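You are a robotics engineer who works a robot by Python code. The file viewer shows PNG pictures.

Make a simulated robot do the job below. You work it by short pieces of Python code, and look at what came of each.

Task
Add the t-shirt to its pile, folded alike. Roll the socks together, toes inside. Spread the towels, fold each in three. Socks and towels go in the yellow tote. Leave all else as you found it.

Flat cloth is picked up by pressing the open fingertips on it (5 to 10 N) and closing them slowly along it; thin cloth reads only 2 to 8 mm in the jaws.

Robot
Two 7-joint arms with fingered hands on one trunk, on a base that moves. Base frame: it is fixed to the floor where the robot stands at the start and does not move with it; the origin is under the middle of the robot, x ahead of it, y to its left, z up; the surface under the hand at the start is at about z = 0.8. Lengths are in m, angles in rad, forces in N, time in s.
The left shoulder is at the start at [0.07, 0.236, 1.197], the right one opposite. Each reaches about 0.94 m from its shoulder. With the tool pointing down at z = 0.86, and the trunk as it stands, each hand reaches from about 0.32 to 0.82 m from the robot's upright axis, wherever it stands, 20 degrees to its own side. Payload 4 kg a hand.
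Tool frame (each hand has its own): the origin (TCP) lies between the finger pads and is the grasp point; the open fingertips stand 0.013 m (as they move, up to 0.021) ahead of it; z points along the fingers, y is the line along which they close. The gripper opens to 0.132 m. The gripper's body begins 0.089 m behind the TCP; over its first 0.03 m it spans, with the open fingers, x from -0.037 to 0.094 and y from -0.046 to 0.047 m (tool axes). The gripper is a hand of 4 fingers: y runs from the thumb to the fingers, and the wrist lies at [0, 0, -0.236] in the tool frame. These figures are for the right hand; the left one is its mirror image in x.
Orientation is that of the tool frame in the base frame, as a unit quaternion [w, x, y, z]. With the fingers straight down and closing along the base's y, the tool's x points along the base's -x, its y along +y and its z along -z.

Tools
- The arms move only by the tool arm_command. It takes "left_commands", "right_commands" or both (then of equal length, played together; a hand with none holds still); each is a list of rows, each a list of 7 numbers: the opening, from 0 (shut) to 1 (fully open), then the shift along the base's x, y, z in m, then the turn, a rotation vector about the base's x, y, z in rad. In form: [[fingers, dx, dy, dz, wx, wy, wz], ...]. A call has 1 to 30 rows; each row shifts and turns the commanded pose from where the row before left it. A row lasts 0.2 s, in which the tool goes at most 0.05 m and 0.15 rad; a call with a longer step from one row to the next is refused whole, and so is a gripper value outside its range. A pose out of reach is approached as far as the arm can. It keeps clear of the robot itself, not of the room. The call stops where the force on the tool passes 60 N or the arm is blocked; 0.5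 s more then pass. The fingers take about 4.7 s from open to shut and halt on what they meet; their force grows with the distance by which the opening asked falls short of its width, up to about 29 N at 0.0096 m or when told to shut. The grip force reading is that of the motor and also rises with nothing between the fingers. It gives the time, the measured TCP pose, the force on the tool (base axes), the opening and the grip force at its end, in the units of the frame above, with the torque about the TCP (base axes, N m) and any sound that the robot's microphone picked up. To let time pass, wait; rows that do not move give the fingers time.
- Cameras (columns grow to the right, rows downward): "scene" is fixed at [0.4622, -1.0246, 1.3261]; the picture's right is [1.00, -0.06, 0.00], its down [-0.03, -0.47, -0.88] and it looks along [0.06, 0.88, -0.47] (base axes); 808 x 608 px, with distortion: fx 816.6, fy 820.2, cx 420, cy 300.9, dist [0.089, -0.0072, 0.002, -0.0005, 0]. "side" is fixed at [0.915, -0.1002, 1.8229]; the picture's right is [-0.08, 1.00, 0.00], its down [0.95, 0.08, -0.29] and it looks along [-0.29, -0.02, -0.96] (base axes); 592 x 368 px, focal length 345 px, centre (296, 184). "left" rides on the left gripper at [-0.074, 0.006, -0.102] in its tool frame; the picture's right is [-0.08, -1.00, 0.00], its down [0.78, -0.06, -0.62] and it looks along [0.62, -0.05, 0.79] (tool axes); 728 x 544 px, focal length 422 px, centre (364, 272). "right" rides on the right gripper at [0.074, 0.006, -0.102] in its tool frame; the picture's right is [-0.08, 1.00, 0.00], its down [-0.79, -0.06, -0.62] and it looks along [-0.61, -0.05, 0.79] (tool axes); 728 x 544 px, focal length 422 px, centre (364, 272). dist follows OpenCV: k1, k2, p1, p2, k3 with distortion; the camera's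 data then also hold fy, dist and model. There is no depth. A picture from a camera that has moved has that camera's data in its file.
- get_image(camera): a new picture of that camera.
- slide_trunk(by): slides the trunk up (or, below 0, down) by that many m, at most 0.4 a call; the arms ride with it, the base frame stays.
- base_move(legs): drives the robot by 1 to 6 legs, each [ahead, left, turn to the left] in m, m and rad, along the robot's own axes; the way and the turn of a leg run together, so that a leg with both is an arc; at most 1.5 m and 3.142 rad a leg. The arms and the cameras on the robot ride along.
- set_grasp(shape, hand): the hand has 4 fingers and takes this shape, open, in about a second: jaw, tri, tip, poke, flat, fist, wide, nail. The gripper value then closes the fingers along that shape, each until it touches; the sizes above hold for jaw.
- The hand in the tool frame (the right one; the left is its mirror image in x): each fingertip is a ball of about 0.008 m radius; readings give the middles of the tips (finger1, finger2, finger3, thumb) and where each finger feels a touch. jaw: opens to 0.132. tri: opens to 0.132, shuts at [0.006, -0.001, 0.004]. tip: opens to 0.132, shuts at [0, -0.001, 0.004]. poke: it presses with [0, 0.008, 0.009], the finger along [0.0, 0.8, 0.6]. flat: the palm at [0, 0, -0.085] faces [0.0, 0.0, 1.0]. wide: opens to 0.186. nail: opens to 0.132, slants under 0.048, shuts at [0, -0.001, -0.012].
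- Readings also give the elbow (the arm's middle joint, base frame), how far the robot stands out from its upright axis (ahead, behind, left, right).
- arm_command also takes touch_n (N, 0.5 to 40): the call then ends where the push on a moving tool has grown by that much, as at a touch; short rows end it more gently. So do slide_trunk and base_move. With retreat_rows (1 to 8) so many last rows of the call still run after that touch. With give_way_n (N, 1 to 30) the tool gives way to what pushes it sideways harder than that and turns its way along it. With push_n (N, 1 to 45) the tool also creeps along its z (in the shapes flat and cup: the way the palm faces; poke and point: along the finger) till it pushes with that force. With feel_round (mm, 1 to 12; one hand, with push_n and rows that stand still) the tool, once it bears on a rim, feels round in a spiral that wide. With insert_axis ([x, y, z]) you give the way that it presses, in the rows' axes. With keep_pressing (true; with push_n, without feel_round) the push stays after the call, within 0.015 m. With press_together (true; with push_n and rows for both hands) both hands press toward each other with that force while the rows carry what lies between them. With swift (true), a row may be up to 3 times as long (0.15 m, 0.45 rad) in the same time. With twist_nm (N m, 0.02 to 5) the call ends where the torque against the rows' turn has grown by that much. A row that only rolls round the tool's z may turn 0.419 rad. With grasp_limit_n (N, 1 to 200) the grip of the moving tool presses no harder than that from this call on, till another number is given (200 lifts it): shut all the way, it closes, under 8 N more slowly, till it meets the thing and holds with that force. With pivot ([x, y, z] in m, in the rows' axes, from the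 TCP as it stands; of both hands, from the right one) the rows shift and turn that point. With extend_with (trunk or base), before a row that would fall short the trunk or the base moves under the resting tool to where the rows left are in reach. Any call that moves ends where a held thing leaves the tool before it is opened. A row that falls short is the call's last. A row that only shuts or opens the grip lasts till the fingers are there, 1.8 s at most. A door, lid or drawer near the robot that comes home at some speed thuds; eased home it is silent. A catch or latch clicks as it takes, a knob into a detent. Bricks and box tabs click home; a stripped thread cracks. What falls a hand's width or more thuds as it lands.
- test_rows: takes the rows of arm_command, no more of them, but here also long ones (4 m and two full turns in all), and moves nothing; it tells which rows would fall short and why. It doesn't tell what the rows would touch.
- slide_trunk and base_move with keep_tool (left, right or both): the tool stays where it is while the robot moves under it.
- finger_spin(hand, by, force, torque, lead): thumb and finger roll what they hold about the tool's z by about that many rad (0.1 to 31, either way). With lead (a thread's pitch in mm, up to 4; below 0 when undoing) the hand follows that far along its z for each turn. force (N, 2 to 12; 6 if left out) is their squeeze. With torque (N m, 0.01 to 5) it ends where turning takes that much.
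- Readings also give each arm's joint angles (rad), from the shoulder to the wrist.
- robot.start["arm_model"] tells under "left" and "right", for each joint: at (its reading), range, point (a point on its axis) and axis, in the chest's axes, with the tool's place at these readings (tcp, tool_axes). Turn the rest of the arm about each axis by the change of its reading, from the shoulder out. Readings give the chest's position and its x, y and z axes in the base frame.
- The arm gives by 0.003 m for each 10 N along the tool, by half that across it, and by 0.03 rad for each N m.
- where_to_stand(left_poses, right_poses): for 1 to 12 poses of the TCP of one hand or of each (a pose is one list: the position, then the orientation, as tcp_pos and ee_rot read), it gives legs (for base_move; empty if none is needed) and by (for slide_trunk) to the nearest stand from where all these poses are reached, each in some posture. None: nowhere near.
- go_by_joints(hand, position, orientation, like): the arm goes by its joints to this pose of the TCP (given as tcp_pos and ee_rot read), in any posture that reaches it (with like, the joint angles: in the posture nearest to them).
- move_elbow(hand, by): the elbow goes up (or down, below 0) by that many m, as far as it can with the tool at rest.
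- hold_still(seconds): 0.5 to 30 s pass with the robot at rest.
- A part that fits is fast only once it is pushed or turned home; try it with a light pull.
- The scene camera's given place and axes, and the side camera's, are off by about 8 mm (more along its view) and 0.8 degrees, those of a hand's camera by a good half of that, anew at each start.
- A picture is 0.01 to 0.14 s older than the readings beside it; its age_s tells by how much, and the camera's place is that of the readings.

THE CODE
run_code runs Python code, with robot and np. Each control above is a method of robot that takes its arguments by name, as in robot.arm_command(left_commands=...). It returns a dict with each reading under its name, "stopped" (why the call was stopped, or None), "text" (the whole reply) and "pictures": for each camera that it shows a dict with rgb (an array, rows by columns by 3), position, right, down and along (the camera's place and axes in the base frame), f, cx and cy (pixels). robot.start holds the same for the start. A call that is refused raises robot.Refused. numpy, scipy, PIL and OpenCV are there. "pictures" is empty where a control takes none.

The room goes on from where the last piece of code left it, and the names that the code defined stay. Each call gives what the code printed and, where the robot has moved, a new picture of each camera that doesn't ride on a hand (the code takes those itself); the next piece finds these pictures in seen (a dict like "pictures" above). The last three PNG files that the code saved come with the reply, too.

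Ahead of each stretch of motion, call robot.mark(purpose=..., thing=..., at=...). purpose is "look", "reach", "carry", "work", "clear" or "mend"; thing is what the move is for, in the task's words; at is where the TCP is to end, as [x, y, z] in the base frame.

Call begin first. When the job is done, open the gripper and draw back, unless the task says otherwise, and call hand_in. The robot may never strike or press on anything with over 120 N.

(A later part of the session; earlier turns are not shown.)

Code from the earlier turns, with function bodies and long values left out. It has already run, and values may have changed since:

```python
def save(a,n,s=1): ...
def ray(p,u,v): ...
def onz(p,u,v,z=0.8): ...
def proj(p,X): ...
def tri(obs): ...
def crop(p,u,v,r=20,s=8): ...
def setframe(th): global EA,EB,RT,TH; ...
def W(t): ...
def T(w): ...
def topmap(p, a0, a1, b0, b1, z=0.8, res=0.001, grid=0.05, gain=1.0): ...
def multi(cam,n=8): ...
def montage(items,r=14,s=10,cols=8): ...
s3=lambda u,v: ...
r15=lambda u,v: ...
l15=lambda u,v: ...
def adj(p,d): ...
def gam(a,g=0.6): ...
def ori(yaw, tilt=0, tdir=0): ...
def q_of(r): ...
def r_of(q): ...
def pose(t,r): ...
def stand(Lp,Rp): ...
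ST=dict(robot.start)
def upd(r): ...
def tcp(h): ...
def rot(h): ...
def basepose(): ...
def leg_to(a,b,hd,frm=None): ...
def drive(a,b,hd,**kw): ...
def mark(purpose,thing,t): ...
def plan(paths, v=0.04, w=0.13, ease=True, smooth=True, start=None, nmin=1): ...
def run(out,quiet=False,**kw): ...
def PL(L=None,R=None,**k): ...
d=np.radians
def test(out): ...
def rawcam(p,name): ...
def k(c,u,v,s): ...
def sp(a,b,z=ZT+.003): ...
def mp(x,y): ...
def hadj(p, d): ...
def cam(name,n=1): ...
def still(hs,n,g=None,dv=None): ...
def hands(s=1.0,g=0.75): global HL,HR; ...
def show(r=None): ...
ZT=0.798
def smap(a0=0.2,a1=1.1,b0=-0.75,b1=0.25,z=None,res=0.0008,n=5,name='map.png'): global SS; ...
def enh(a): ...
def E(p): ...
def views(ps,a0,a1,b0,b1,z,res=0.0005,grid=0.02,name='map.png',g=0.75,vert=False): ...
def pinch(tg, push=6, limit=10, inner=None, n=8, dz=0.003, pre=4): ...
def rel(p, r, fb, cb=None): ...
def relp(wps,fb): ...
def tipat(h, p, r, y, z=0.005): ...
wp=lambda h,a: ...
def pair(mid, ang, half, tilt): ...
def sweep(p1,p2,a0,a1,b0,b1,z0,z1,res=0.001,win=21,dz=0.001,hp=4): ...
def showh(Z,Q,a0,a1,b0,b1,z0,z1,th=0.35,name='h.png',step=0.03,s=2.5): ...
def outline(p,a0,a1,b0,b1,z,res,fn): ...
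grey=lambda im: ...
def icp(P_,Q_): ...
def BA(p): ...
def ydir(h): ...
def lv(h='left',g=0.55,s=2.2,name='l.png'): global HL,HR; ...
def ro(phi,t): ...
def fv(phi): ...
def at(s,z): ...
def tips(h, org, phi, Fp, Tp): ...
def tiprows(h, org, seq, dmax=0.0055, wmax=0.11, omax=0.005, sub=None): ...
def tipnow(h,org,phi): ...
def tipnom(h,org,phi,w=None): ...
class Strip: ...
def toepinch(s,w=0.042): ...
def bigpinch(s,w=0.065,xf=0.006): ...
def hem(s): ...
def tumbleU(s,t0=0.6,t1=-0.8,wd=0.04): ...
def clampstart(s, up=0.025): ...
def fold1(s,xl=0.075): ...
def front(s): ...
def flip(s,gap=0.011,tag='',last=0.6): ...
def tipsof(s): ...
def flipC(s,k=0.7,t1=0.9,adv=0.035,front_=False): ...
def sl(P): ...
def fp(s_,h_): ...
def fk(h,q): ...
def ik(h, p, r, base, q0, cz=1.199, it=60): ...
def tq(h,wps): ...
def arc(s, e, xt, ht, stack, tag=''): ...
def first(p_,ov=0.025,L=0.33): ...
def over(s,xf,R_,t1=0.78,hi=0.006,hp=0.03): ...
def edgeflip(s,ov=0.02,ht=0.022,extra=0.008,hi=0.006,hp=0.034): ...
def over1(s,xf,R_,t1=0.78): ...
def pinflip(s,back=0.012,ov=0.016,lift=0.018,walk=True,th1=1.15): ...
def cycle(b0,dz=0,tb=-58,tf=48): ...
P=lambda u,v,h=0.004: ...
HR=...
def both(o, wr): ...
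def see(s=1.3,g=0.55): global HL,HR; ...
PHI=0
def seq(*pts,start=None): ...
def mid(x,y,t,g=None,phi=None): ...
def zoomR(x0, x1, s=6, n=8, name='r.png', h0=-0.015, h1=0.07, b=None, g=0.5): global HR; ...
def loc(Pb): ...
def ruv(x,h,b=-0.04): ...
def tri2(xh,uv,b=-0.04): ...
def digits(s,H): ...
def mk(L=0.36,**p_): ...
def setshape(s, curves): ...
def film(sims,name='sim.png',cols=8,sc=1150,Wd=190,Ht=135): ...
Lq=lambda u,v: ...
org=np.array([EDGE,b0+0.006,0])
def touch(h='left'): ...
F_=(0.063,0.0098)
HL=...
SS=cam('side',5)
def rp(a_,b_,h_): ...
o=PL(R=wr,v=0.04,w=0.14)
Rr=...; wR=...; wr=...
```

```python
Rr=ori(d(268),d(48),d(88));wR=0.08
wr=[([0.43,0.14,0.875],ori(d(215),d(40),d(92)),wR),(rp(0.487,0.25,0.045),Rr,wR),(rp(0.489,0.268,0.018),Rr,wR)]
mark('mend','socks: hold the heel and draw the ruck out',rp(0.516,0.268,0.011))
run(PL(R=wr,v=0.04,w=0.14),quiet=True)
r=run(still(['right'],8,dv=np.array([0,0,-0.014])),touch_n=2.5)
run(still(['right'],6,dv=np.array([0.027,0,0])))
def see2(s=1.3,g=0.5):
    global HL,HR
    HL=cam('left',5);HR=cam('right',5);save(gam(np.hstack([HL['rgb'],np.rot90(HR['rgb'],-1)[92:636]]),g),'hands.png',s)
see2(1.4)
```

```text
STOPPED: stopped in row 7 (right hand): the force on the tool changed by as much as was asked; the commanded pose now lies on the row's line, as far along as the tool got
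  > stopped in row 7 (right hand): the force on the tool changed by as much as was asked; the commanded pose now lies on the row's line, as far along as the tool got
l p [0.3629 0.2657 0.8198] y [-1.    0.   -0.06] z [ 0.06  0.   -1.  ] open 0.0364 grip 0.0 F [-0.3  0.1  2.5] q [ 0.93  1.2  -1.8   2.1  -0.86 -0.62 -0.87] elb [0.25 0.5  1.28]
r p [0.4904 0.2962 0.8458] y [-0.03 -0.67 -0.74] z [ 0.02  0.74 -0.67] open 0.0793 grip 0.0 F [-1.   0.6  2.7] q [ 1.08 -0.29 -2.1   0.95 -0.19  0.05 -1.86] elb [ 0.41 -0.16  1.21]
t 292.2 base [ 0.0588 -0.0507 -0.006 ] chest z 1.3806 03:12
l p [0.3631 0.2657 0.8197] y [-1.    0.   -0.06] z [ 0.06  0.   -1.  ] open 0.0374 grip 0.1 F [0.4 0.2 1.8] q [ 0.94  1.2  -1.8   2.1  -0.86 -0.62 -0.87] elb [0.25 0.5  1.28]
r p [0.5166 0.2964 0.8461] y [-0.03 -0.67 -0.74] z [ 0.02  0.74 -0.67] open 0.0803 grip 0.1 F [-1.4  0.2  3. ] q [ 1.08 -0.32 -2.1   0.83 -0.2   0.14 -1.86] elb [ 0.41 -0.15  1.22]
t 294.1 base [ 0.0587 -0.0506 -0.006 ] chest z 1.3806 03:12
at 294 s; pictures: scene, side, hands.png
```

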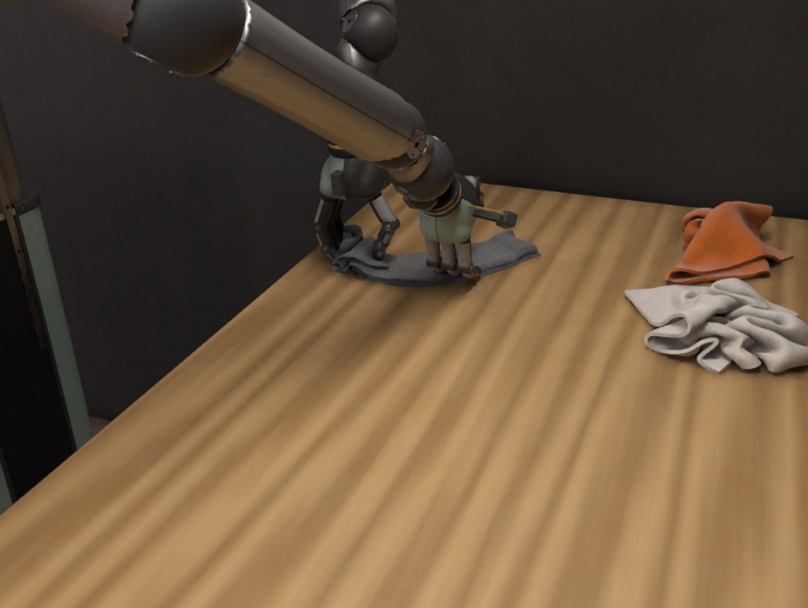

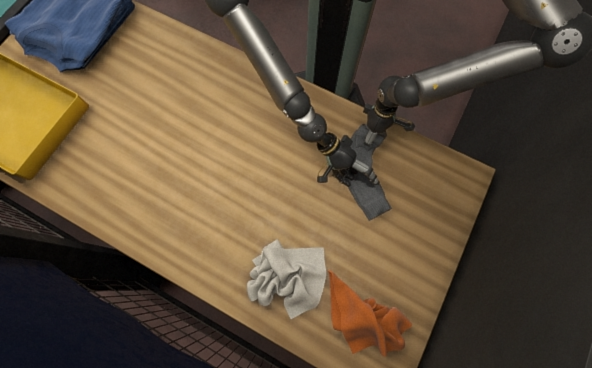

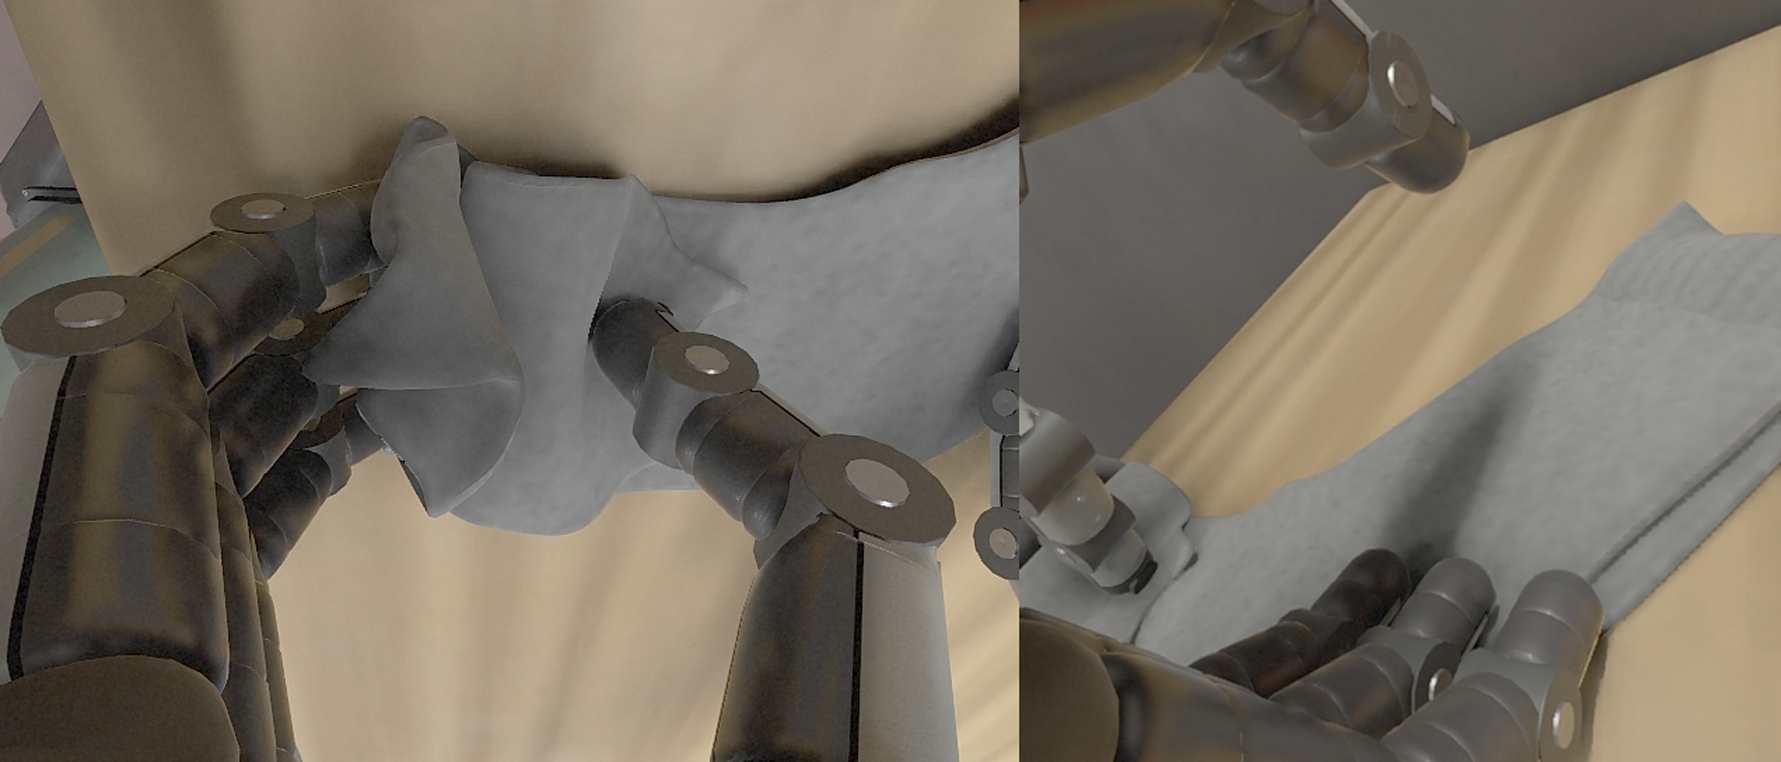

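```python
pc=cam('scene',10);save(gam(pc['rgb'][205:300,310:550],0.55),'sc.png',6)
print(touch('right'),T(ST['right_ft_torque']),ST['right_fingertips'])
```

```text
{'right_ft_torque': [-0.16, 0.15, -0.08], 'right_touch': [[0.0245, 0.0333, 0.0134], [0.0042, 0.0347, 0.0135], [-0.0211, 0.0335, 0.0138], None]} [-0.207   0.0723 -0.08  ] [[0.024, 0.0477, 0.0054], [0.0, 0.0478, 0.0054], [-0.0228, 0.0482, 0.0059], [0.0001, -0.0497, 0.0037]]
at 294 s; pictures: sc.png
```

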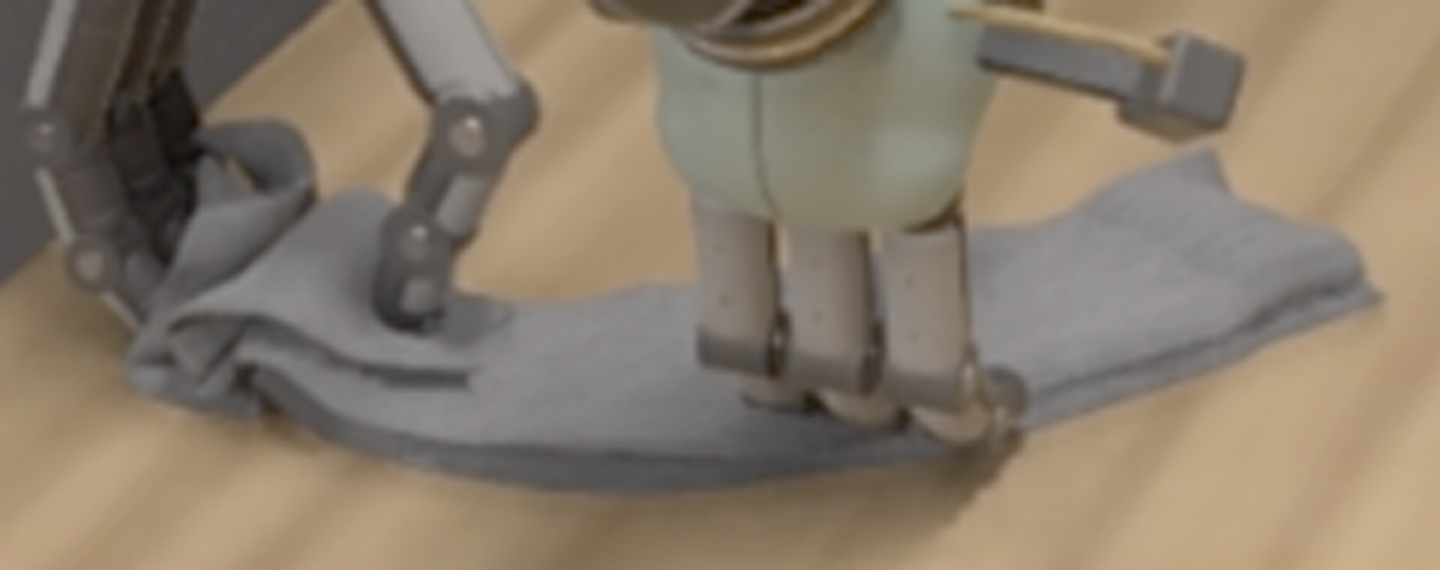

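```python
cur=tipnom('left',org,0);print(cur)
o=tiprows('left',org,seq(((0.0625,0.0092),(0.1175,0.0172))),dmax=0.002)
o2=still(['right'],6,dv=np.array([0.024,0,0]))
if test(o2):
    run(o,quiet=True);run(o2)
    pc=cam('scene',10);save(gam(pc['rgb'][205:300,310:550],0.55),'sc.png',6);see2(1.4)
```

```text
[[0.0617 0.0102]
 [0.117  0.0133]]
6 rows: every row is in reach
l p [0.3627 0.2659 0.8211] y [-0.99 -0.   -0.14] z [ 0.14 -0.   -0.99] open 0.0380 grip 0.1 F [-0.5 -0.1  3.5] q [ 0.89  1.25 -1.81  2.14 -0.7  -0.7  -0.98] elb [0.24 0.5  1.29]
r p [0.5381 0.2968 0.8461] y [-0.03 -0.67 -0.74] z [ 0.02  0.74 -0.67] open 0.0801 grip 0.1 F [-2.   0.5  4.3] q [ 1.07 -0.36 -2.1   0.7  -0.21  0.23 -1.87] elb [ 0.4  -0.14  1.21]
t 296.6 base [ 0.0588 -0.0507 -0.006 ] chest z 1.3808 03:14
at 297 s; pictures: scene, side, sc.png, hands.png
```

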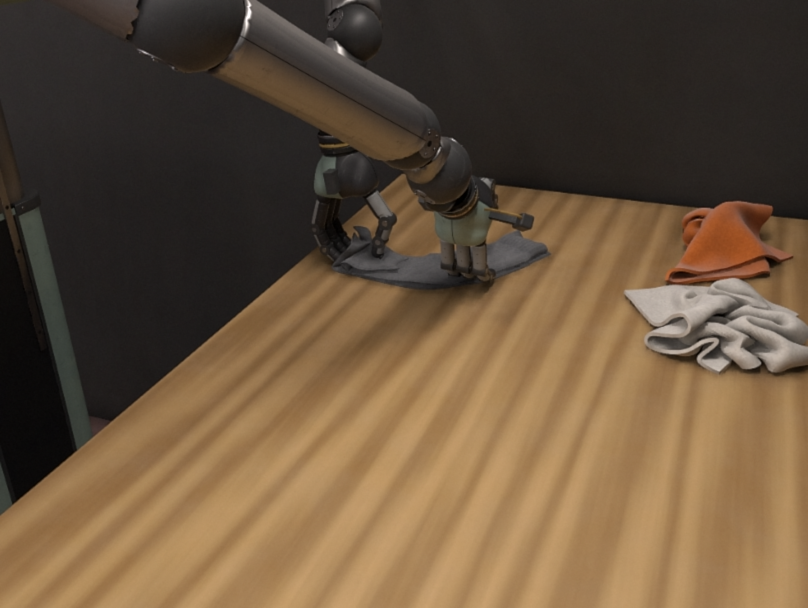

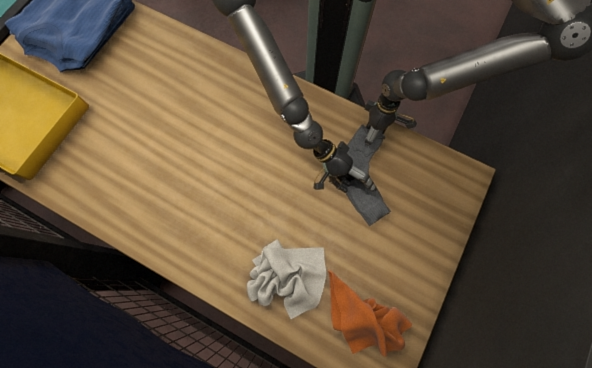

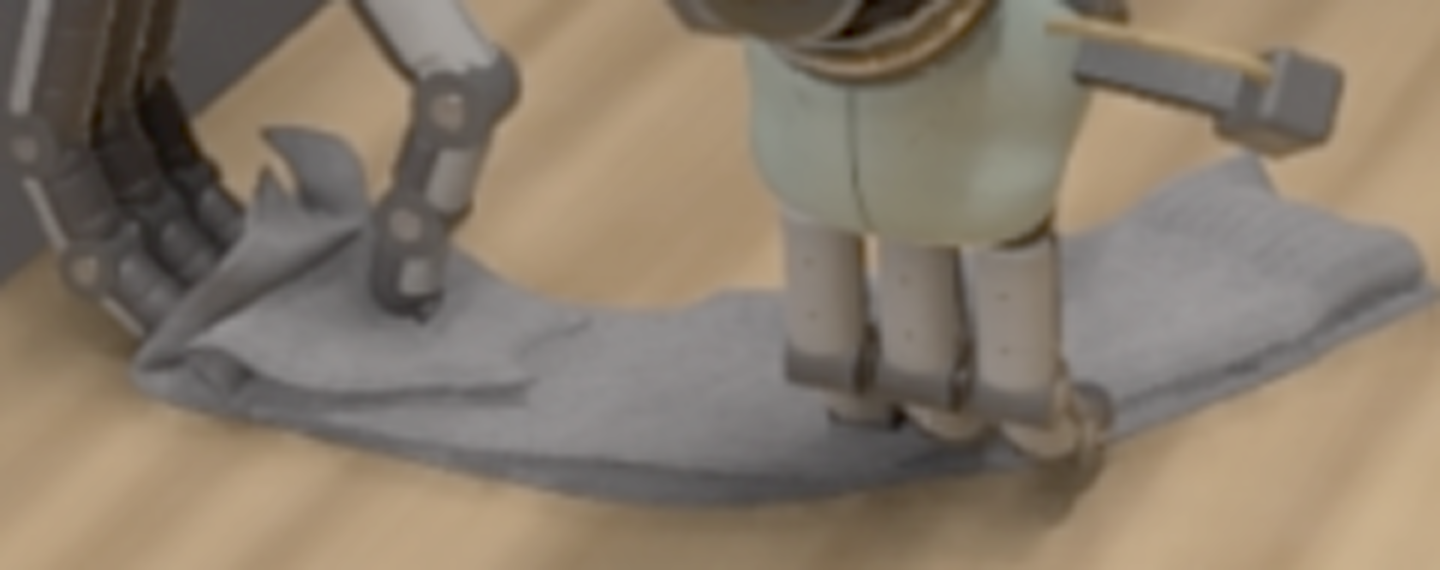

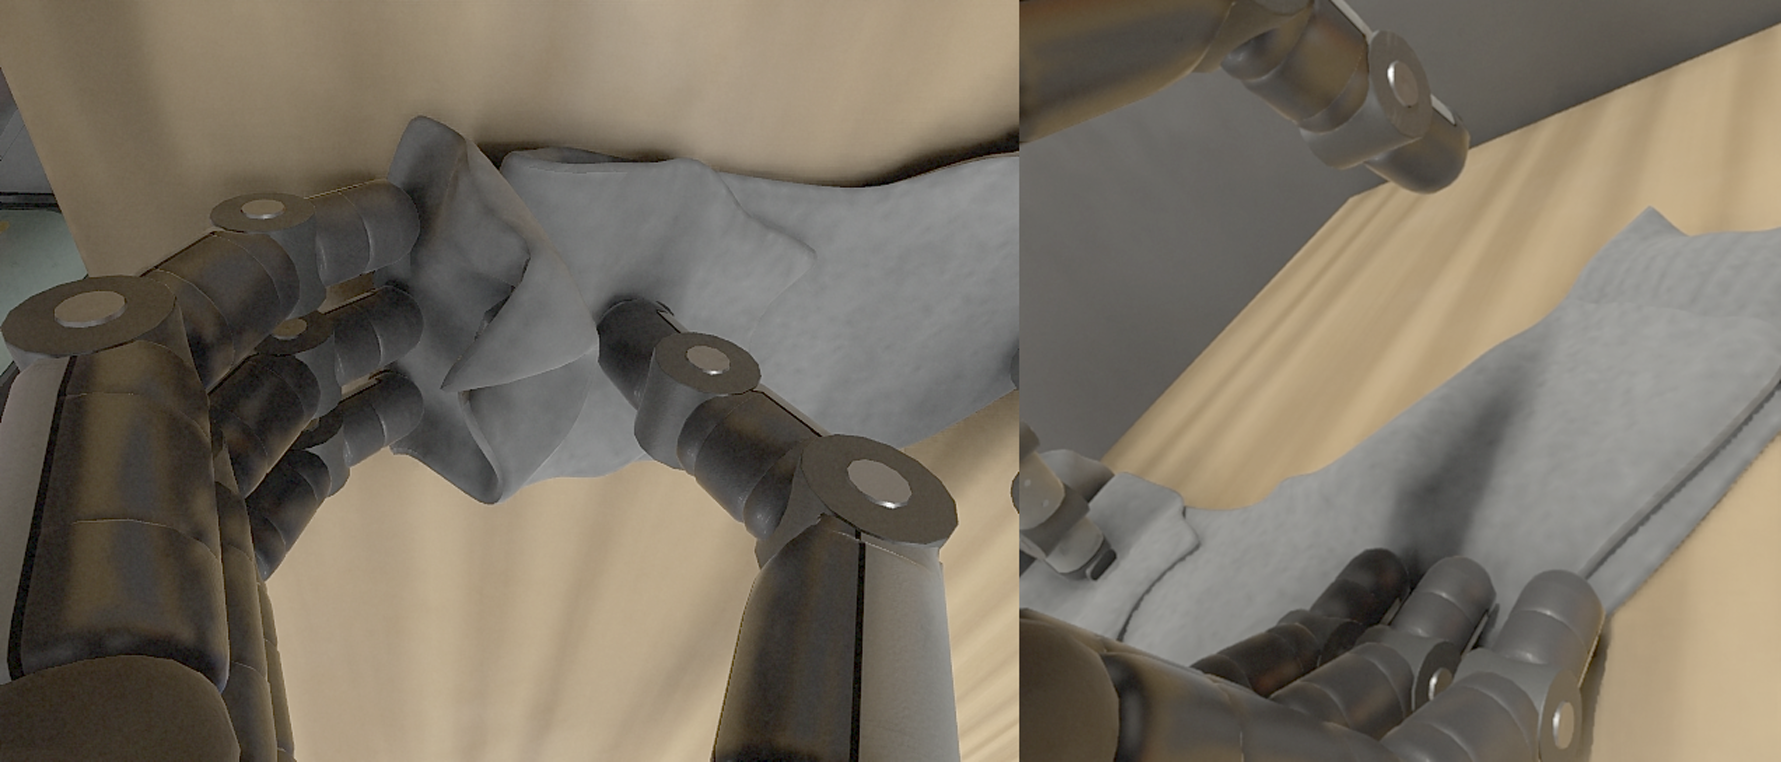

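```python
print(loc(onz(HL,765/1.4,330/1.4,ZT+0.006)),loc(onz(HL,812/1.4,258/1.4,ZT+0.006)))
F_=(0.0625,0.0097)
o=tiprows('left',org,seq((F_,(0.123,0.024)),(F_,(0.141,0.022)),(F_,(0.142,0.0132)),(F_,(0.114,0.0132))),dmax=0.006,omax=0.005)
mark('work','socks: roll',tips('left',org,0,F_,(0.1,0.013))[0])
run(o);print(tipnow('left',org,0))
def see3(s=1.4):
    pc=cam('scene',10);save(gam(pc['rgb'][205:300,310:550],0.55),'sc.png',6);see2(s)
see3()
```

```text
[ 0.1567 -0.0066  0.006 ] [0.1612 0.0136 0.006 ]
l p [0.3625 0.2666 0.8192] y [-1.    0.   -0.07] z [ 0.07  0.01 -1.  ] open 0.0364 grip 0.0 F [ 0.4 -0.5  1. ] q [ 0.91  1.21 -1.78  2.11 -0.85 -0.64 -0.88] elb [0.25 0.5  1.28]
r p [0.5388 0.2967 0.8467] y [-0.03 -0.67 -0.74] z [ 0.02  0.74 -0.67] open 0.0806 grip 0.0 F [-1.6  0.7  4.3] q [ 1.07 -0.36 -2.1   0.7  -0.21  0.23 -1.87] elb [ 0.4  -0.14  1.22]
t 299.9 base [ 0.0588 -0.0507 -0.006 ] chest z 1.3806 03:15
[[0.0618 0.0092]
 [0.1152 0.0144]]
at 300 s; pictures: scene, side, sc.png, hands.png
```

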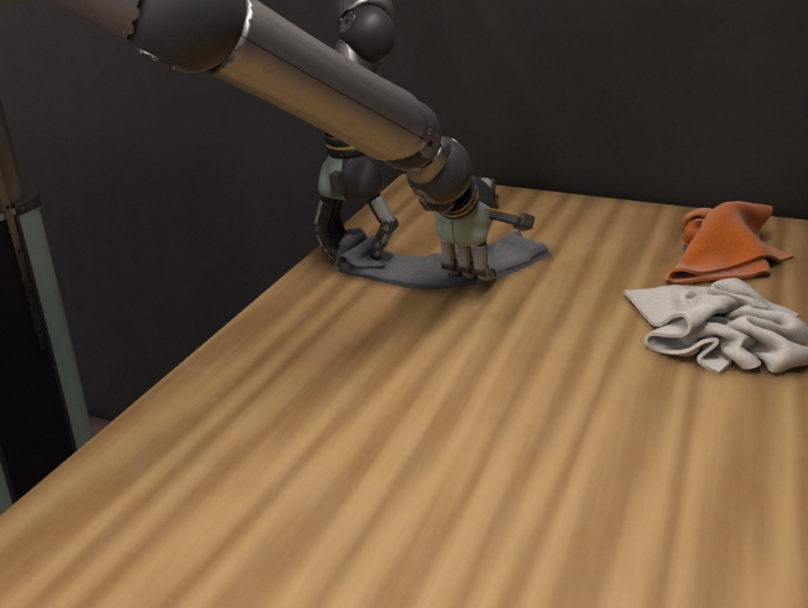

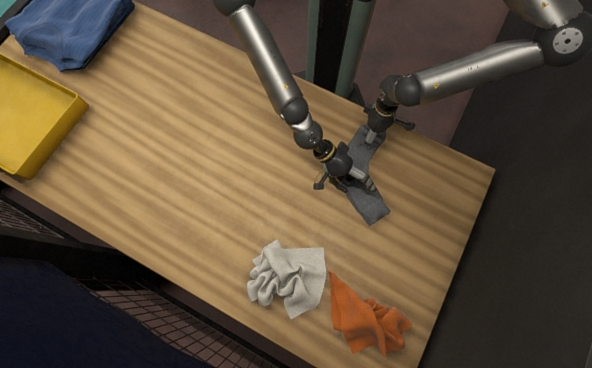

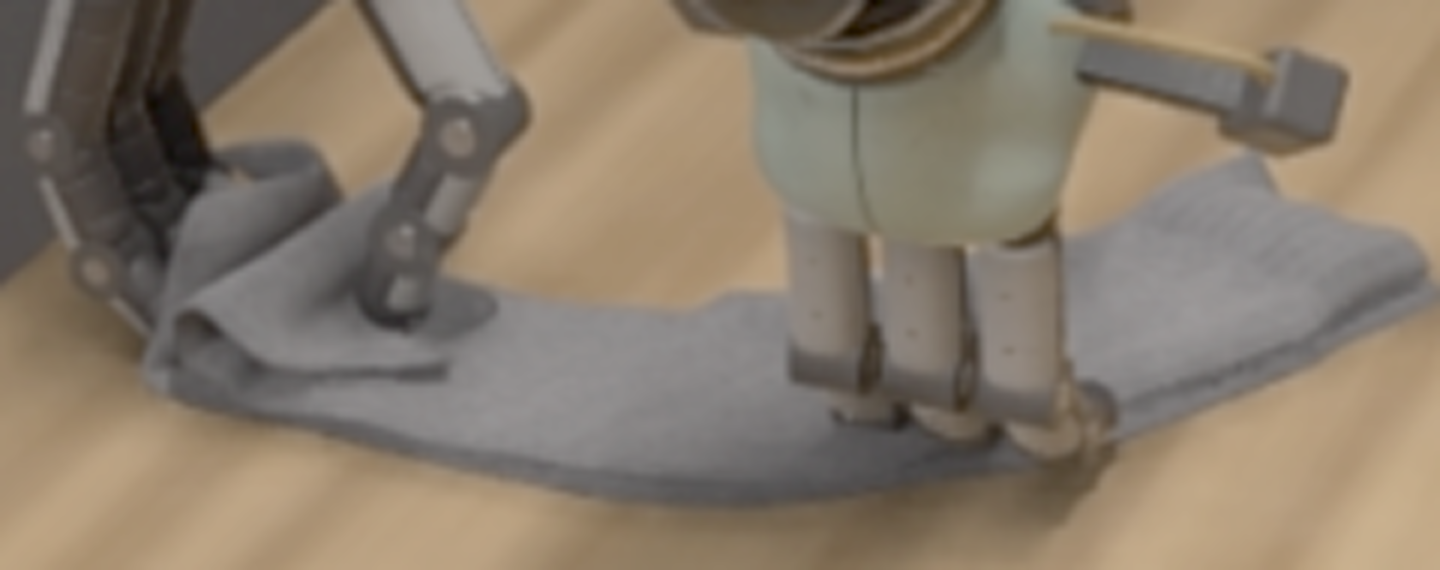

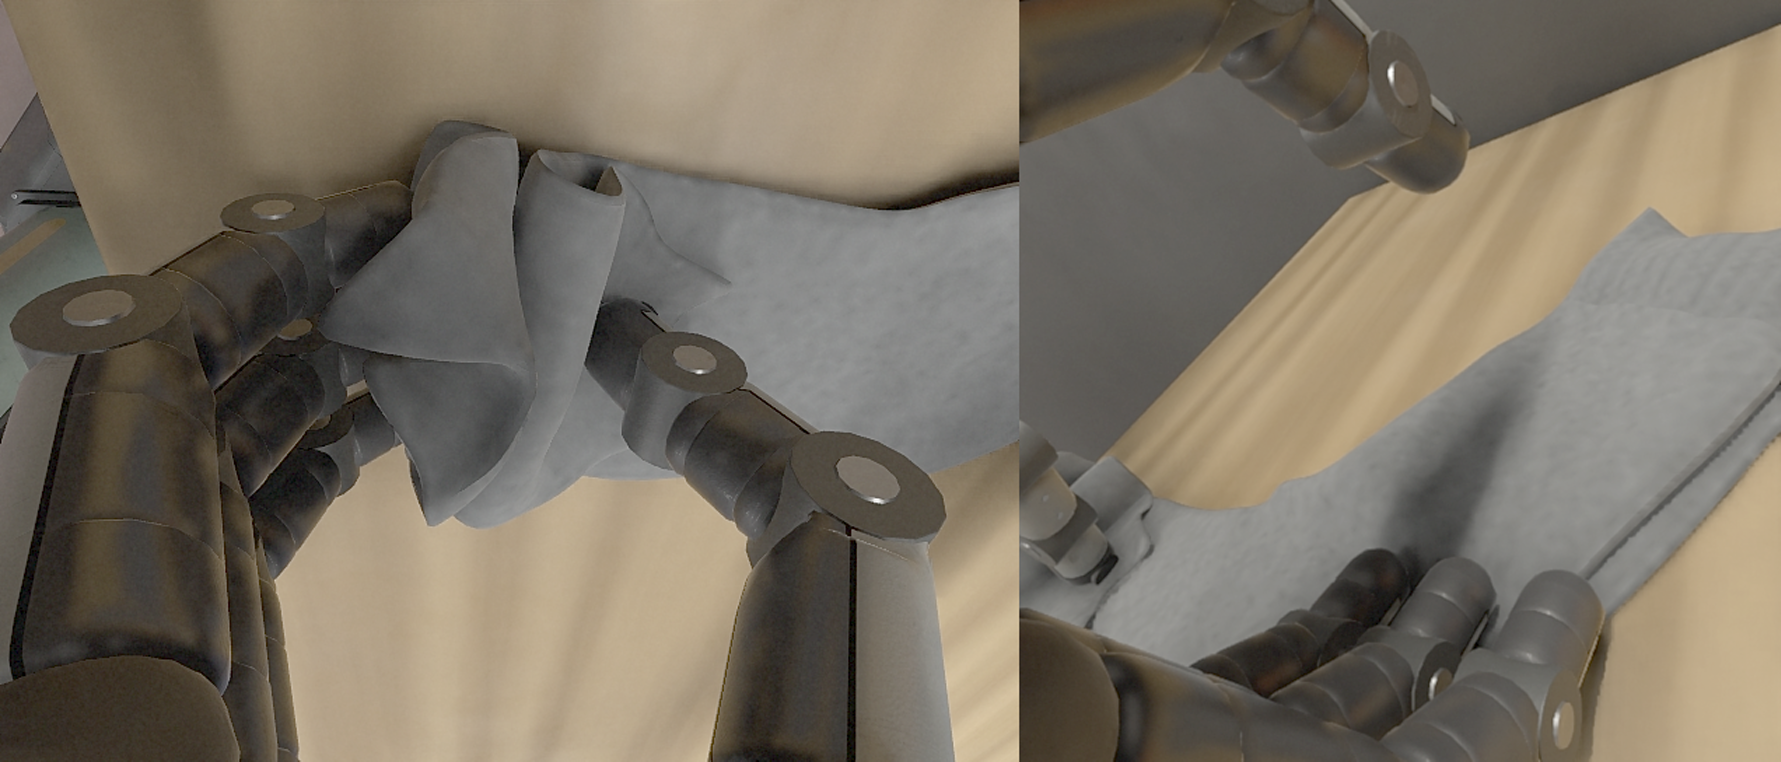

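```python
o=tiprows('left',org,seq(((0.0625,0.0097),(0.102,0.0132)),((0.065,0.015),(0.097,0.0155)),((0.068,0.018),(0.093,0.018))),dmax=0.004,omax=0.004)
run(o,quiet=True);run(still(['left'],3,g=0),grasp_limit_n=7,quiet=True)
Ro=ori(d(183),d(35),d(95))
wr=[(tcp('right')+[0,-0.015,0.03],None,0.11),([0.44,0.15,0.88],ori(d(215),d(38),d(93)),0.125),([0.365,0.115,0.85],Ro,0.125)]
mark('clear','socks: right hand off',[0.365,0.115,0.85])
o=PL(R=wr,v=0.045,w=0.14)
if test(o): run(o)
print(tipnow('left',org,0))
def look(x0=0.02,x1=0.22,b=-0.046):
    global HL
    print(tipnow('left',org,PHI));zoomR(x0,x1,b=b);HL=cam('left',6);save(gam(HL['rgb'][0:400,0:728],0.5),'l.png',2.0)
look()
```

```text
13 rows: every row is in reach
l p [0.355  0.2661 0.8259] y [-1.   -0.   -0.01] z [ 0.01 -0.   -1.  ] open 0.0000 grip 6.7 F [ 0.2 -0.2 -0.1] q [ 0.93  1.2  -1.76  2.1  -0.94 -0.57 -0.83] elb [0.25 0.5  1.28]
r p [0.3649 0.114  0.8495] y [-1.   -0.07  0.02] z [-0.05  0.57 -0.82] open 0.1258 grip 0.1 F [0.2 0.2 0.6] q [ 0.9   0.26 -1.74  1.74 -0.66 -0.45 -0.56] elb [ 0.39 -0.35  1.16]
t 307.2 base [ 0.0587 -0.0506 -0.006 ] chest z 1.3806 03:16
[[0.0708 0.015 ]
 [0.093  0.0175]]
[[0.0708 0.015 ]
 [0.093  0.0175]]
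at 307 s; pictures: scene, side, r.png, l.png
```

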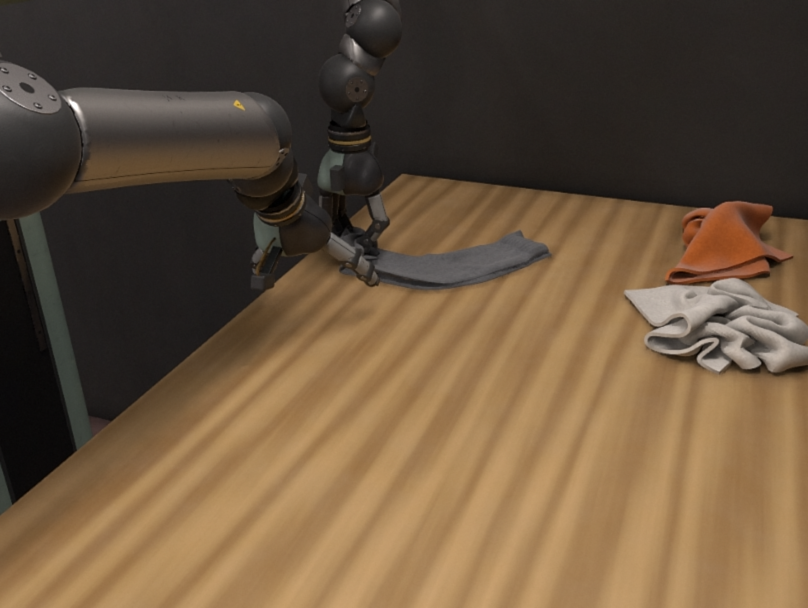

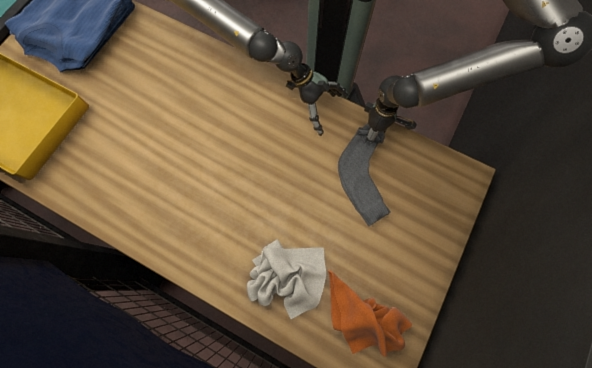

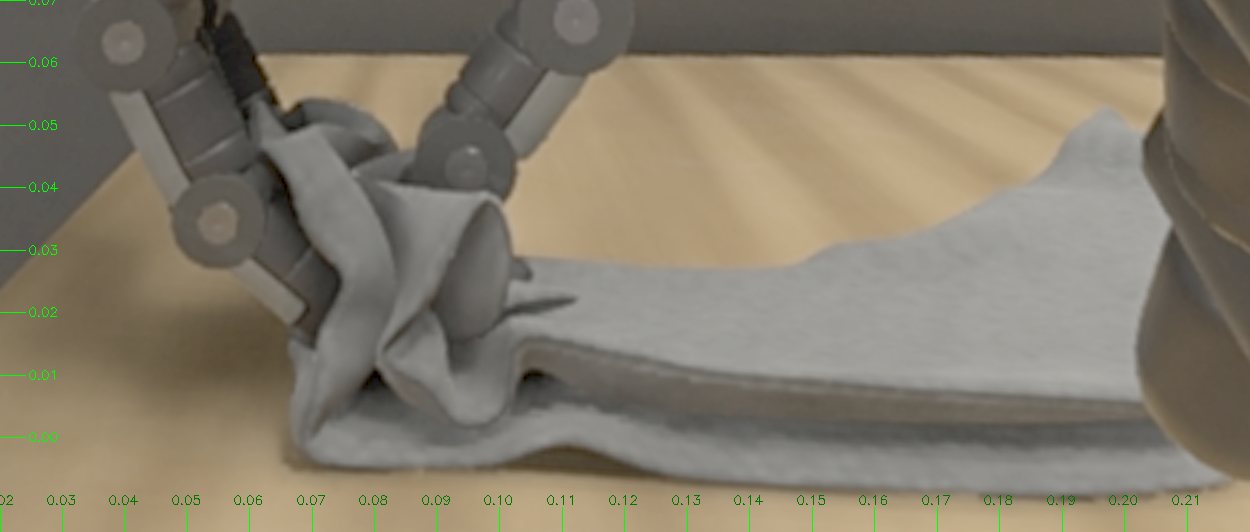

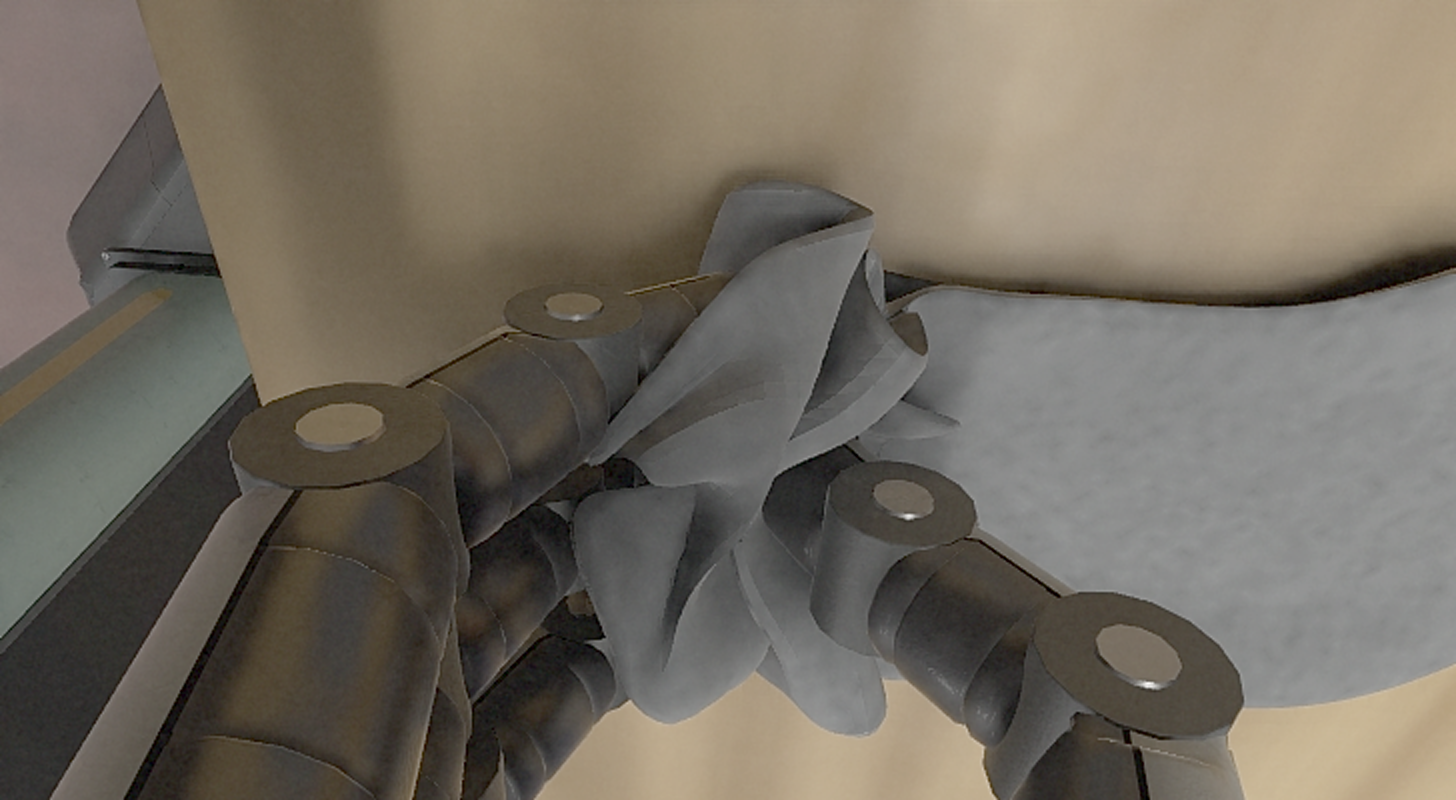

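```python
wl=[mid(0.082,0.032,8),mid(0.093,0.037,30),mid(0.11,0.029,46)]
o=PL(L=wl,v=0.012,w=0.11);mark('work','socks: roll',wl[-1][0])
if test(o): run(o);look()
```

```text
9 rows: every row is in reach
l p [0.3878 0.2654 0.8364] y [-0.69 -0.    0.72] z [-0.72 -0.   -0.69] open 0.0000 grip 6.5 F [-0.6  1.7 -1.5] q [ 1.26  0.53 -2.19  1.17 -1.41  0.52 -1.01] elb [0.42 0.34 1.27]
r p [0.3648 0.1144 0.8499] y [-1.   -0.06  0.02] z [-0.05  0.57 -0.82] open 0.1258 grip 0.0 F [0.  0.2 0.7] q [ 0.9   0.26 -1.74  1.74 -0.66 -0.46 -0.56] elb [ 0.39 -0.35  1.16]
t 309.5 base [ 0.0588 -0.0507 -0.006 ] chest z 1.381 03:17
[[0.1006 0.0364]
 [0.119  0.0217]]
at 309 s; pictures: scene, side, r.png, l.png
```

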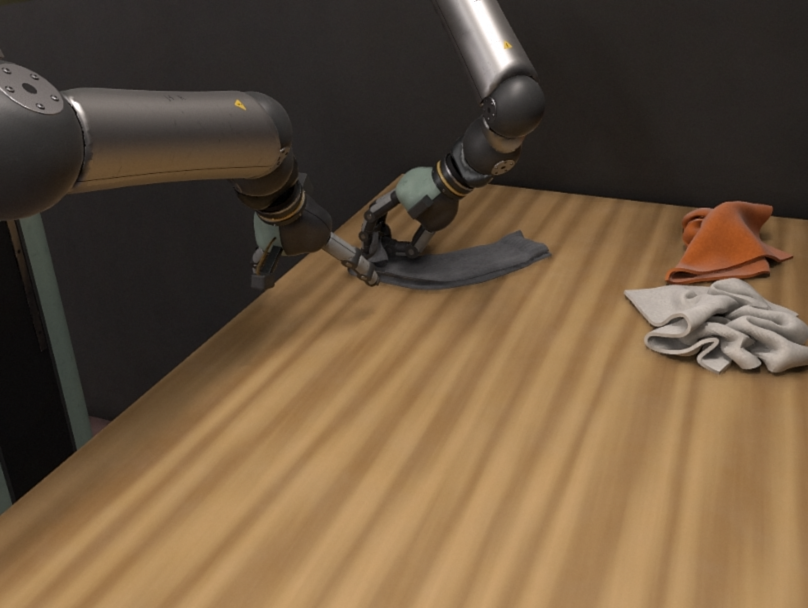

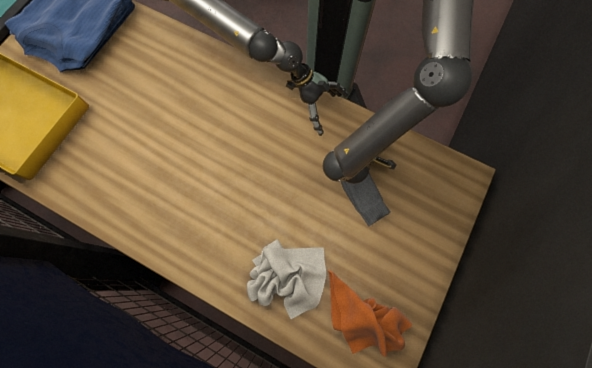

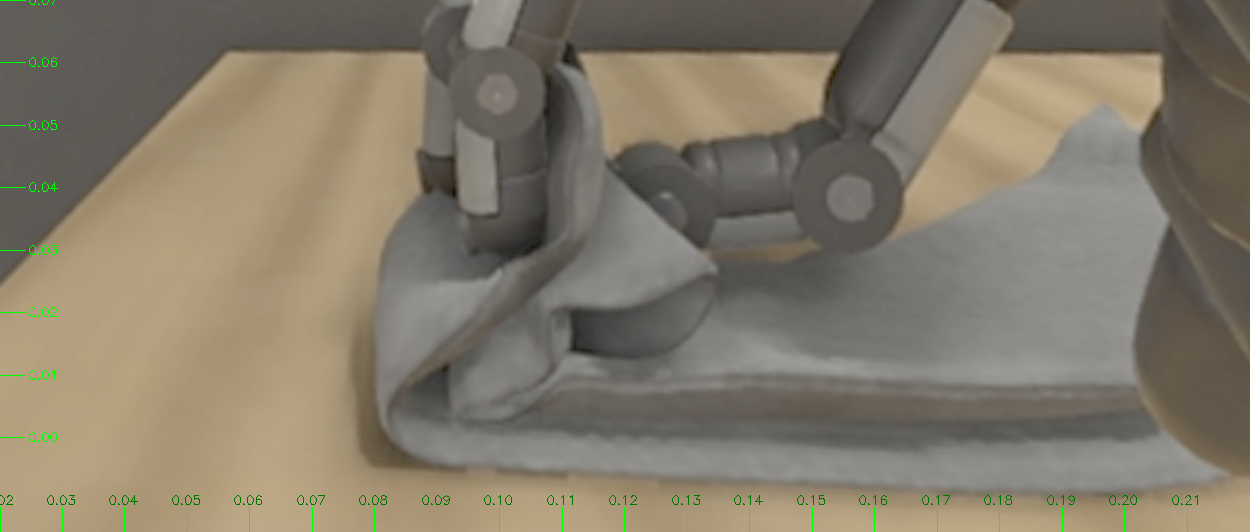

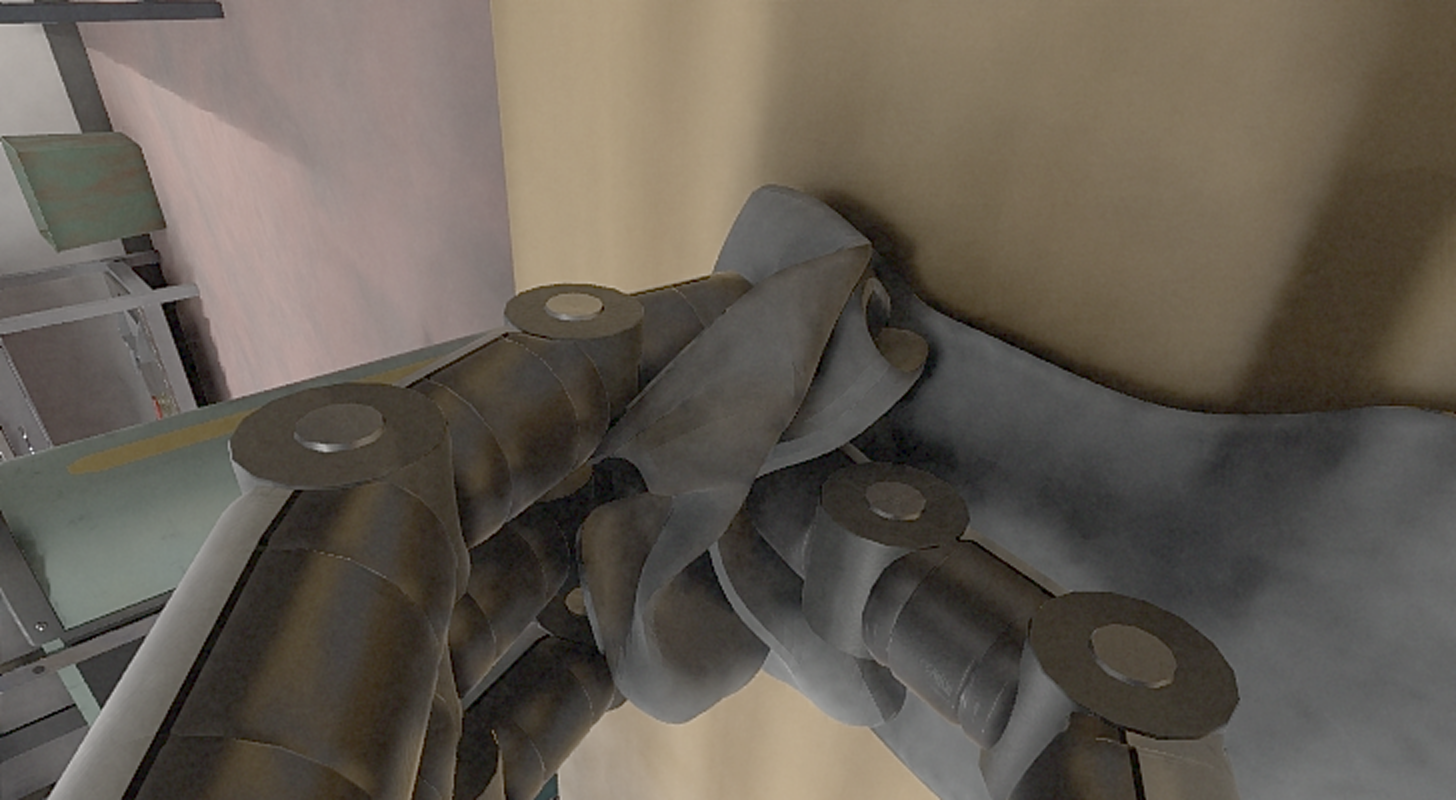

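```python
o=tiprows('left',org,seq(((0.102,0.039),(0.127,0.02)),((0.103,0.041),(0.15,0.018)),((0.112,0.043),(0.172,0.018)),((0.128,0.041),(0.19,0.018))),dmax=0.006,omax=0.0055)
if test(o): run(o);look()
```

```text
12 rows: every row is in reach
l p [0.4344 0.2666 0.8376] y [-0.94  0.    0.35] z [-0.35  0.   -0.94] open 0.0476 grip 0.1 F [-0.2  0.7 -0.9] q [ 1.38  0.8  -2.13  1.62 -1.13  0.09 -0.76] elb [0.39 0.41 1.32]
r p [0.365  0.1144 0.8498] y [-1.   -0.06  0.02] z [-0.05  0.57 -0.82] open 0.1258 grip 0.0 F [-0.3  0.3  0.7] q [ 0.9   0.26 -1.74  1.74 -0.66 -0.46 -0.56] elb [ 0.39 -0.35  1.16]
t 312.3 base [ 0.0587 -0.0506 -0.006 ] chest z 1.3813 03:17
[[0.1282 0.0411]
 [0.19   0.0201]]
at 312 s; pictures: scene, side, r.png, l.png
```

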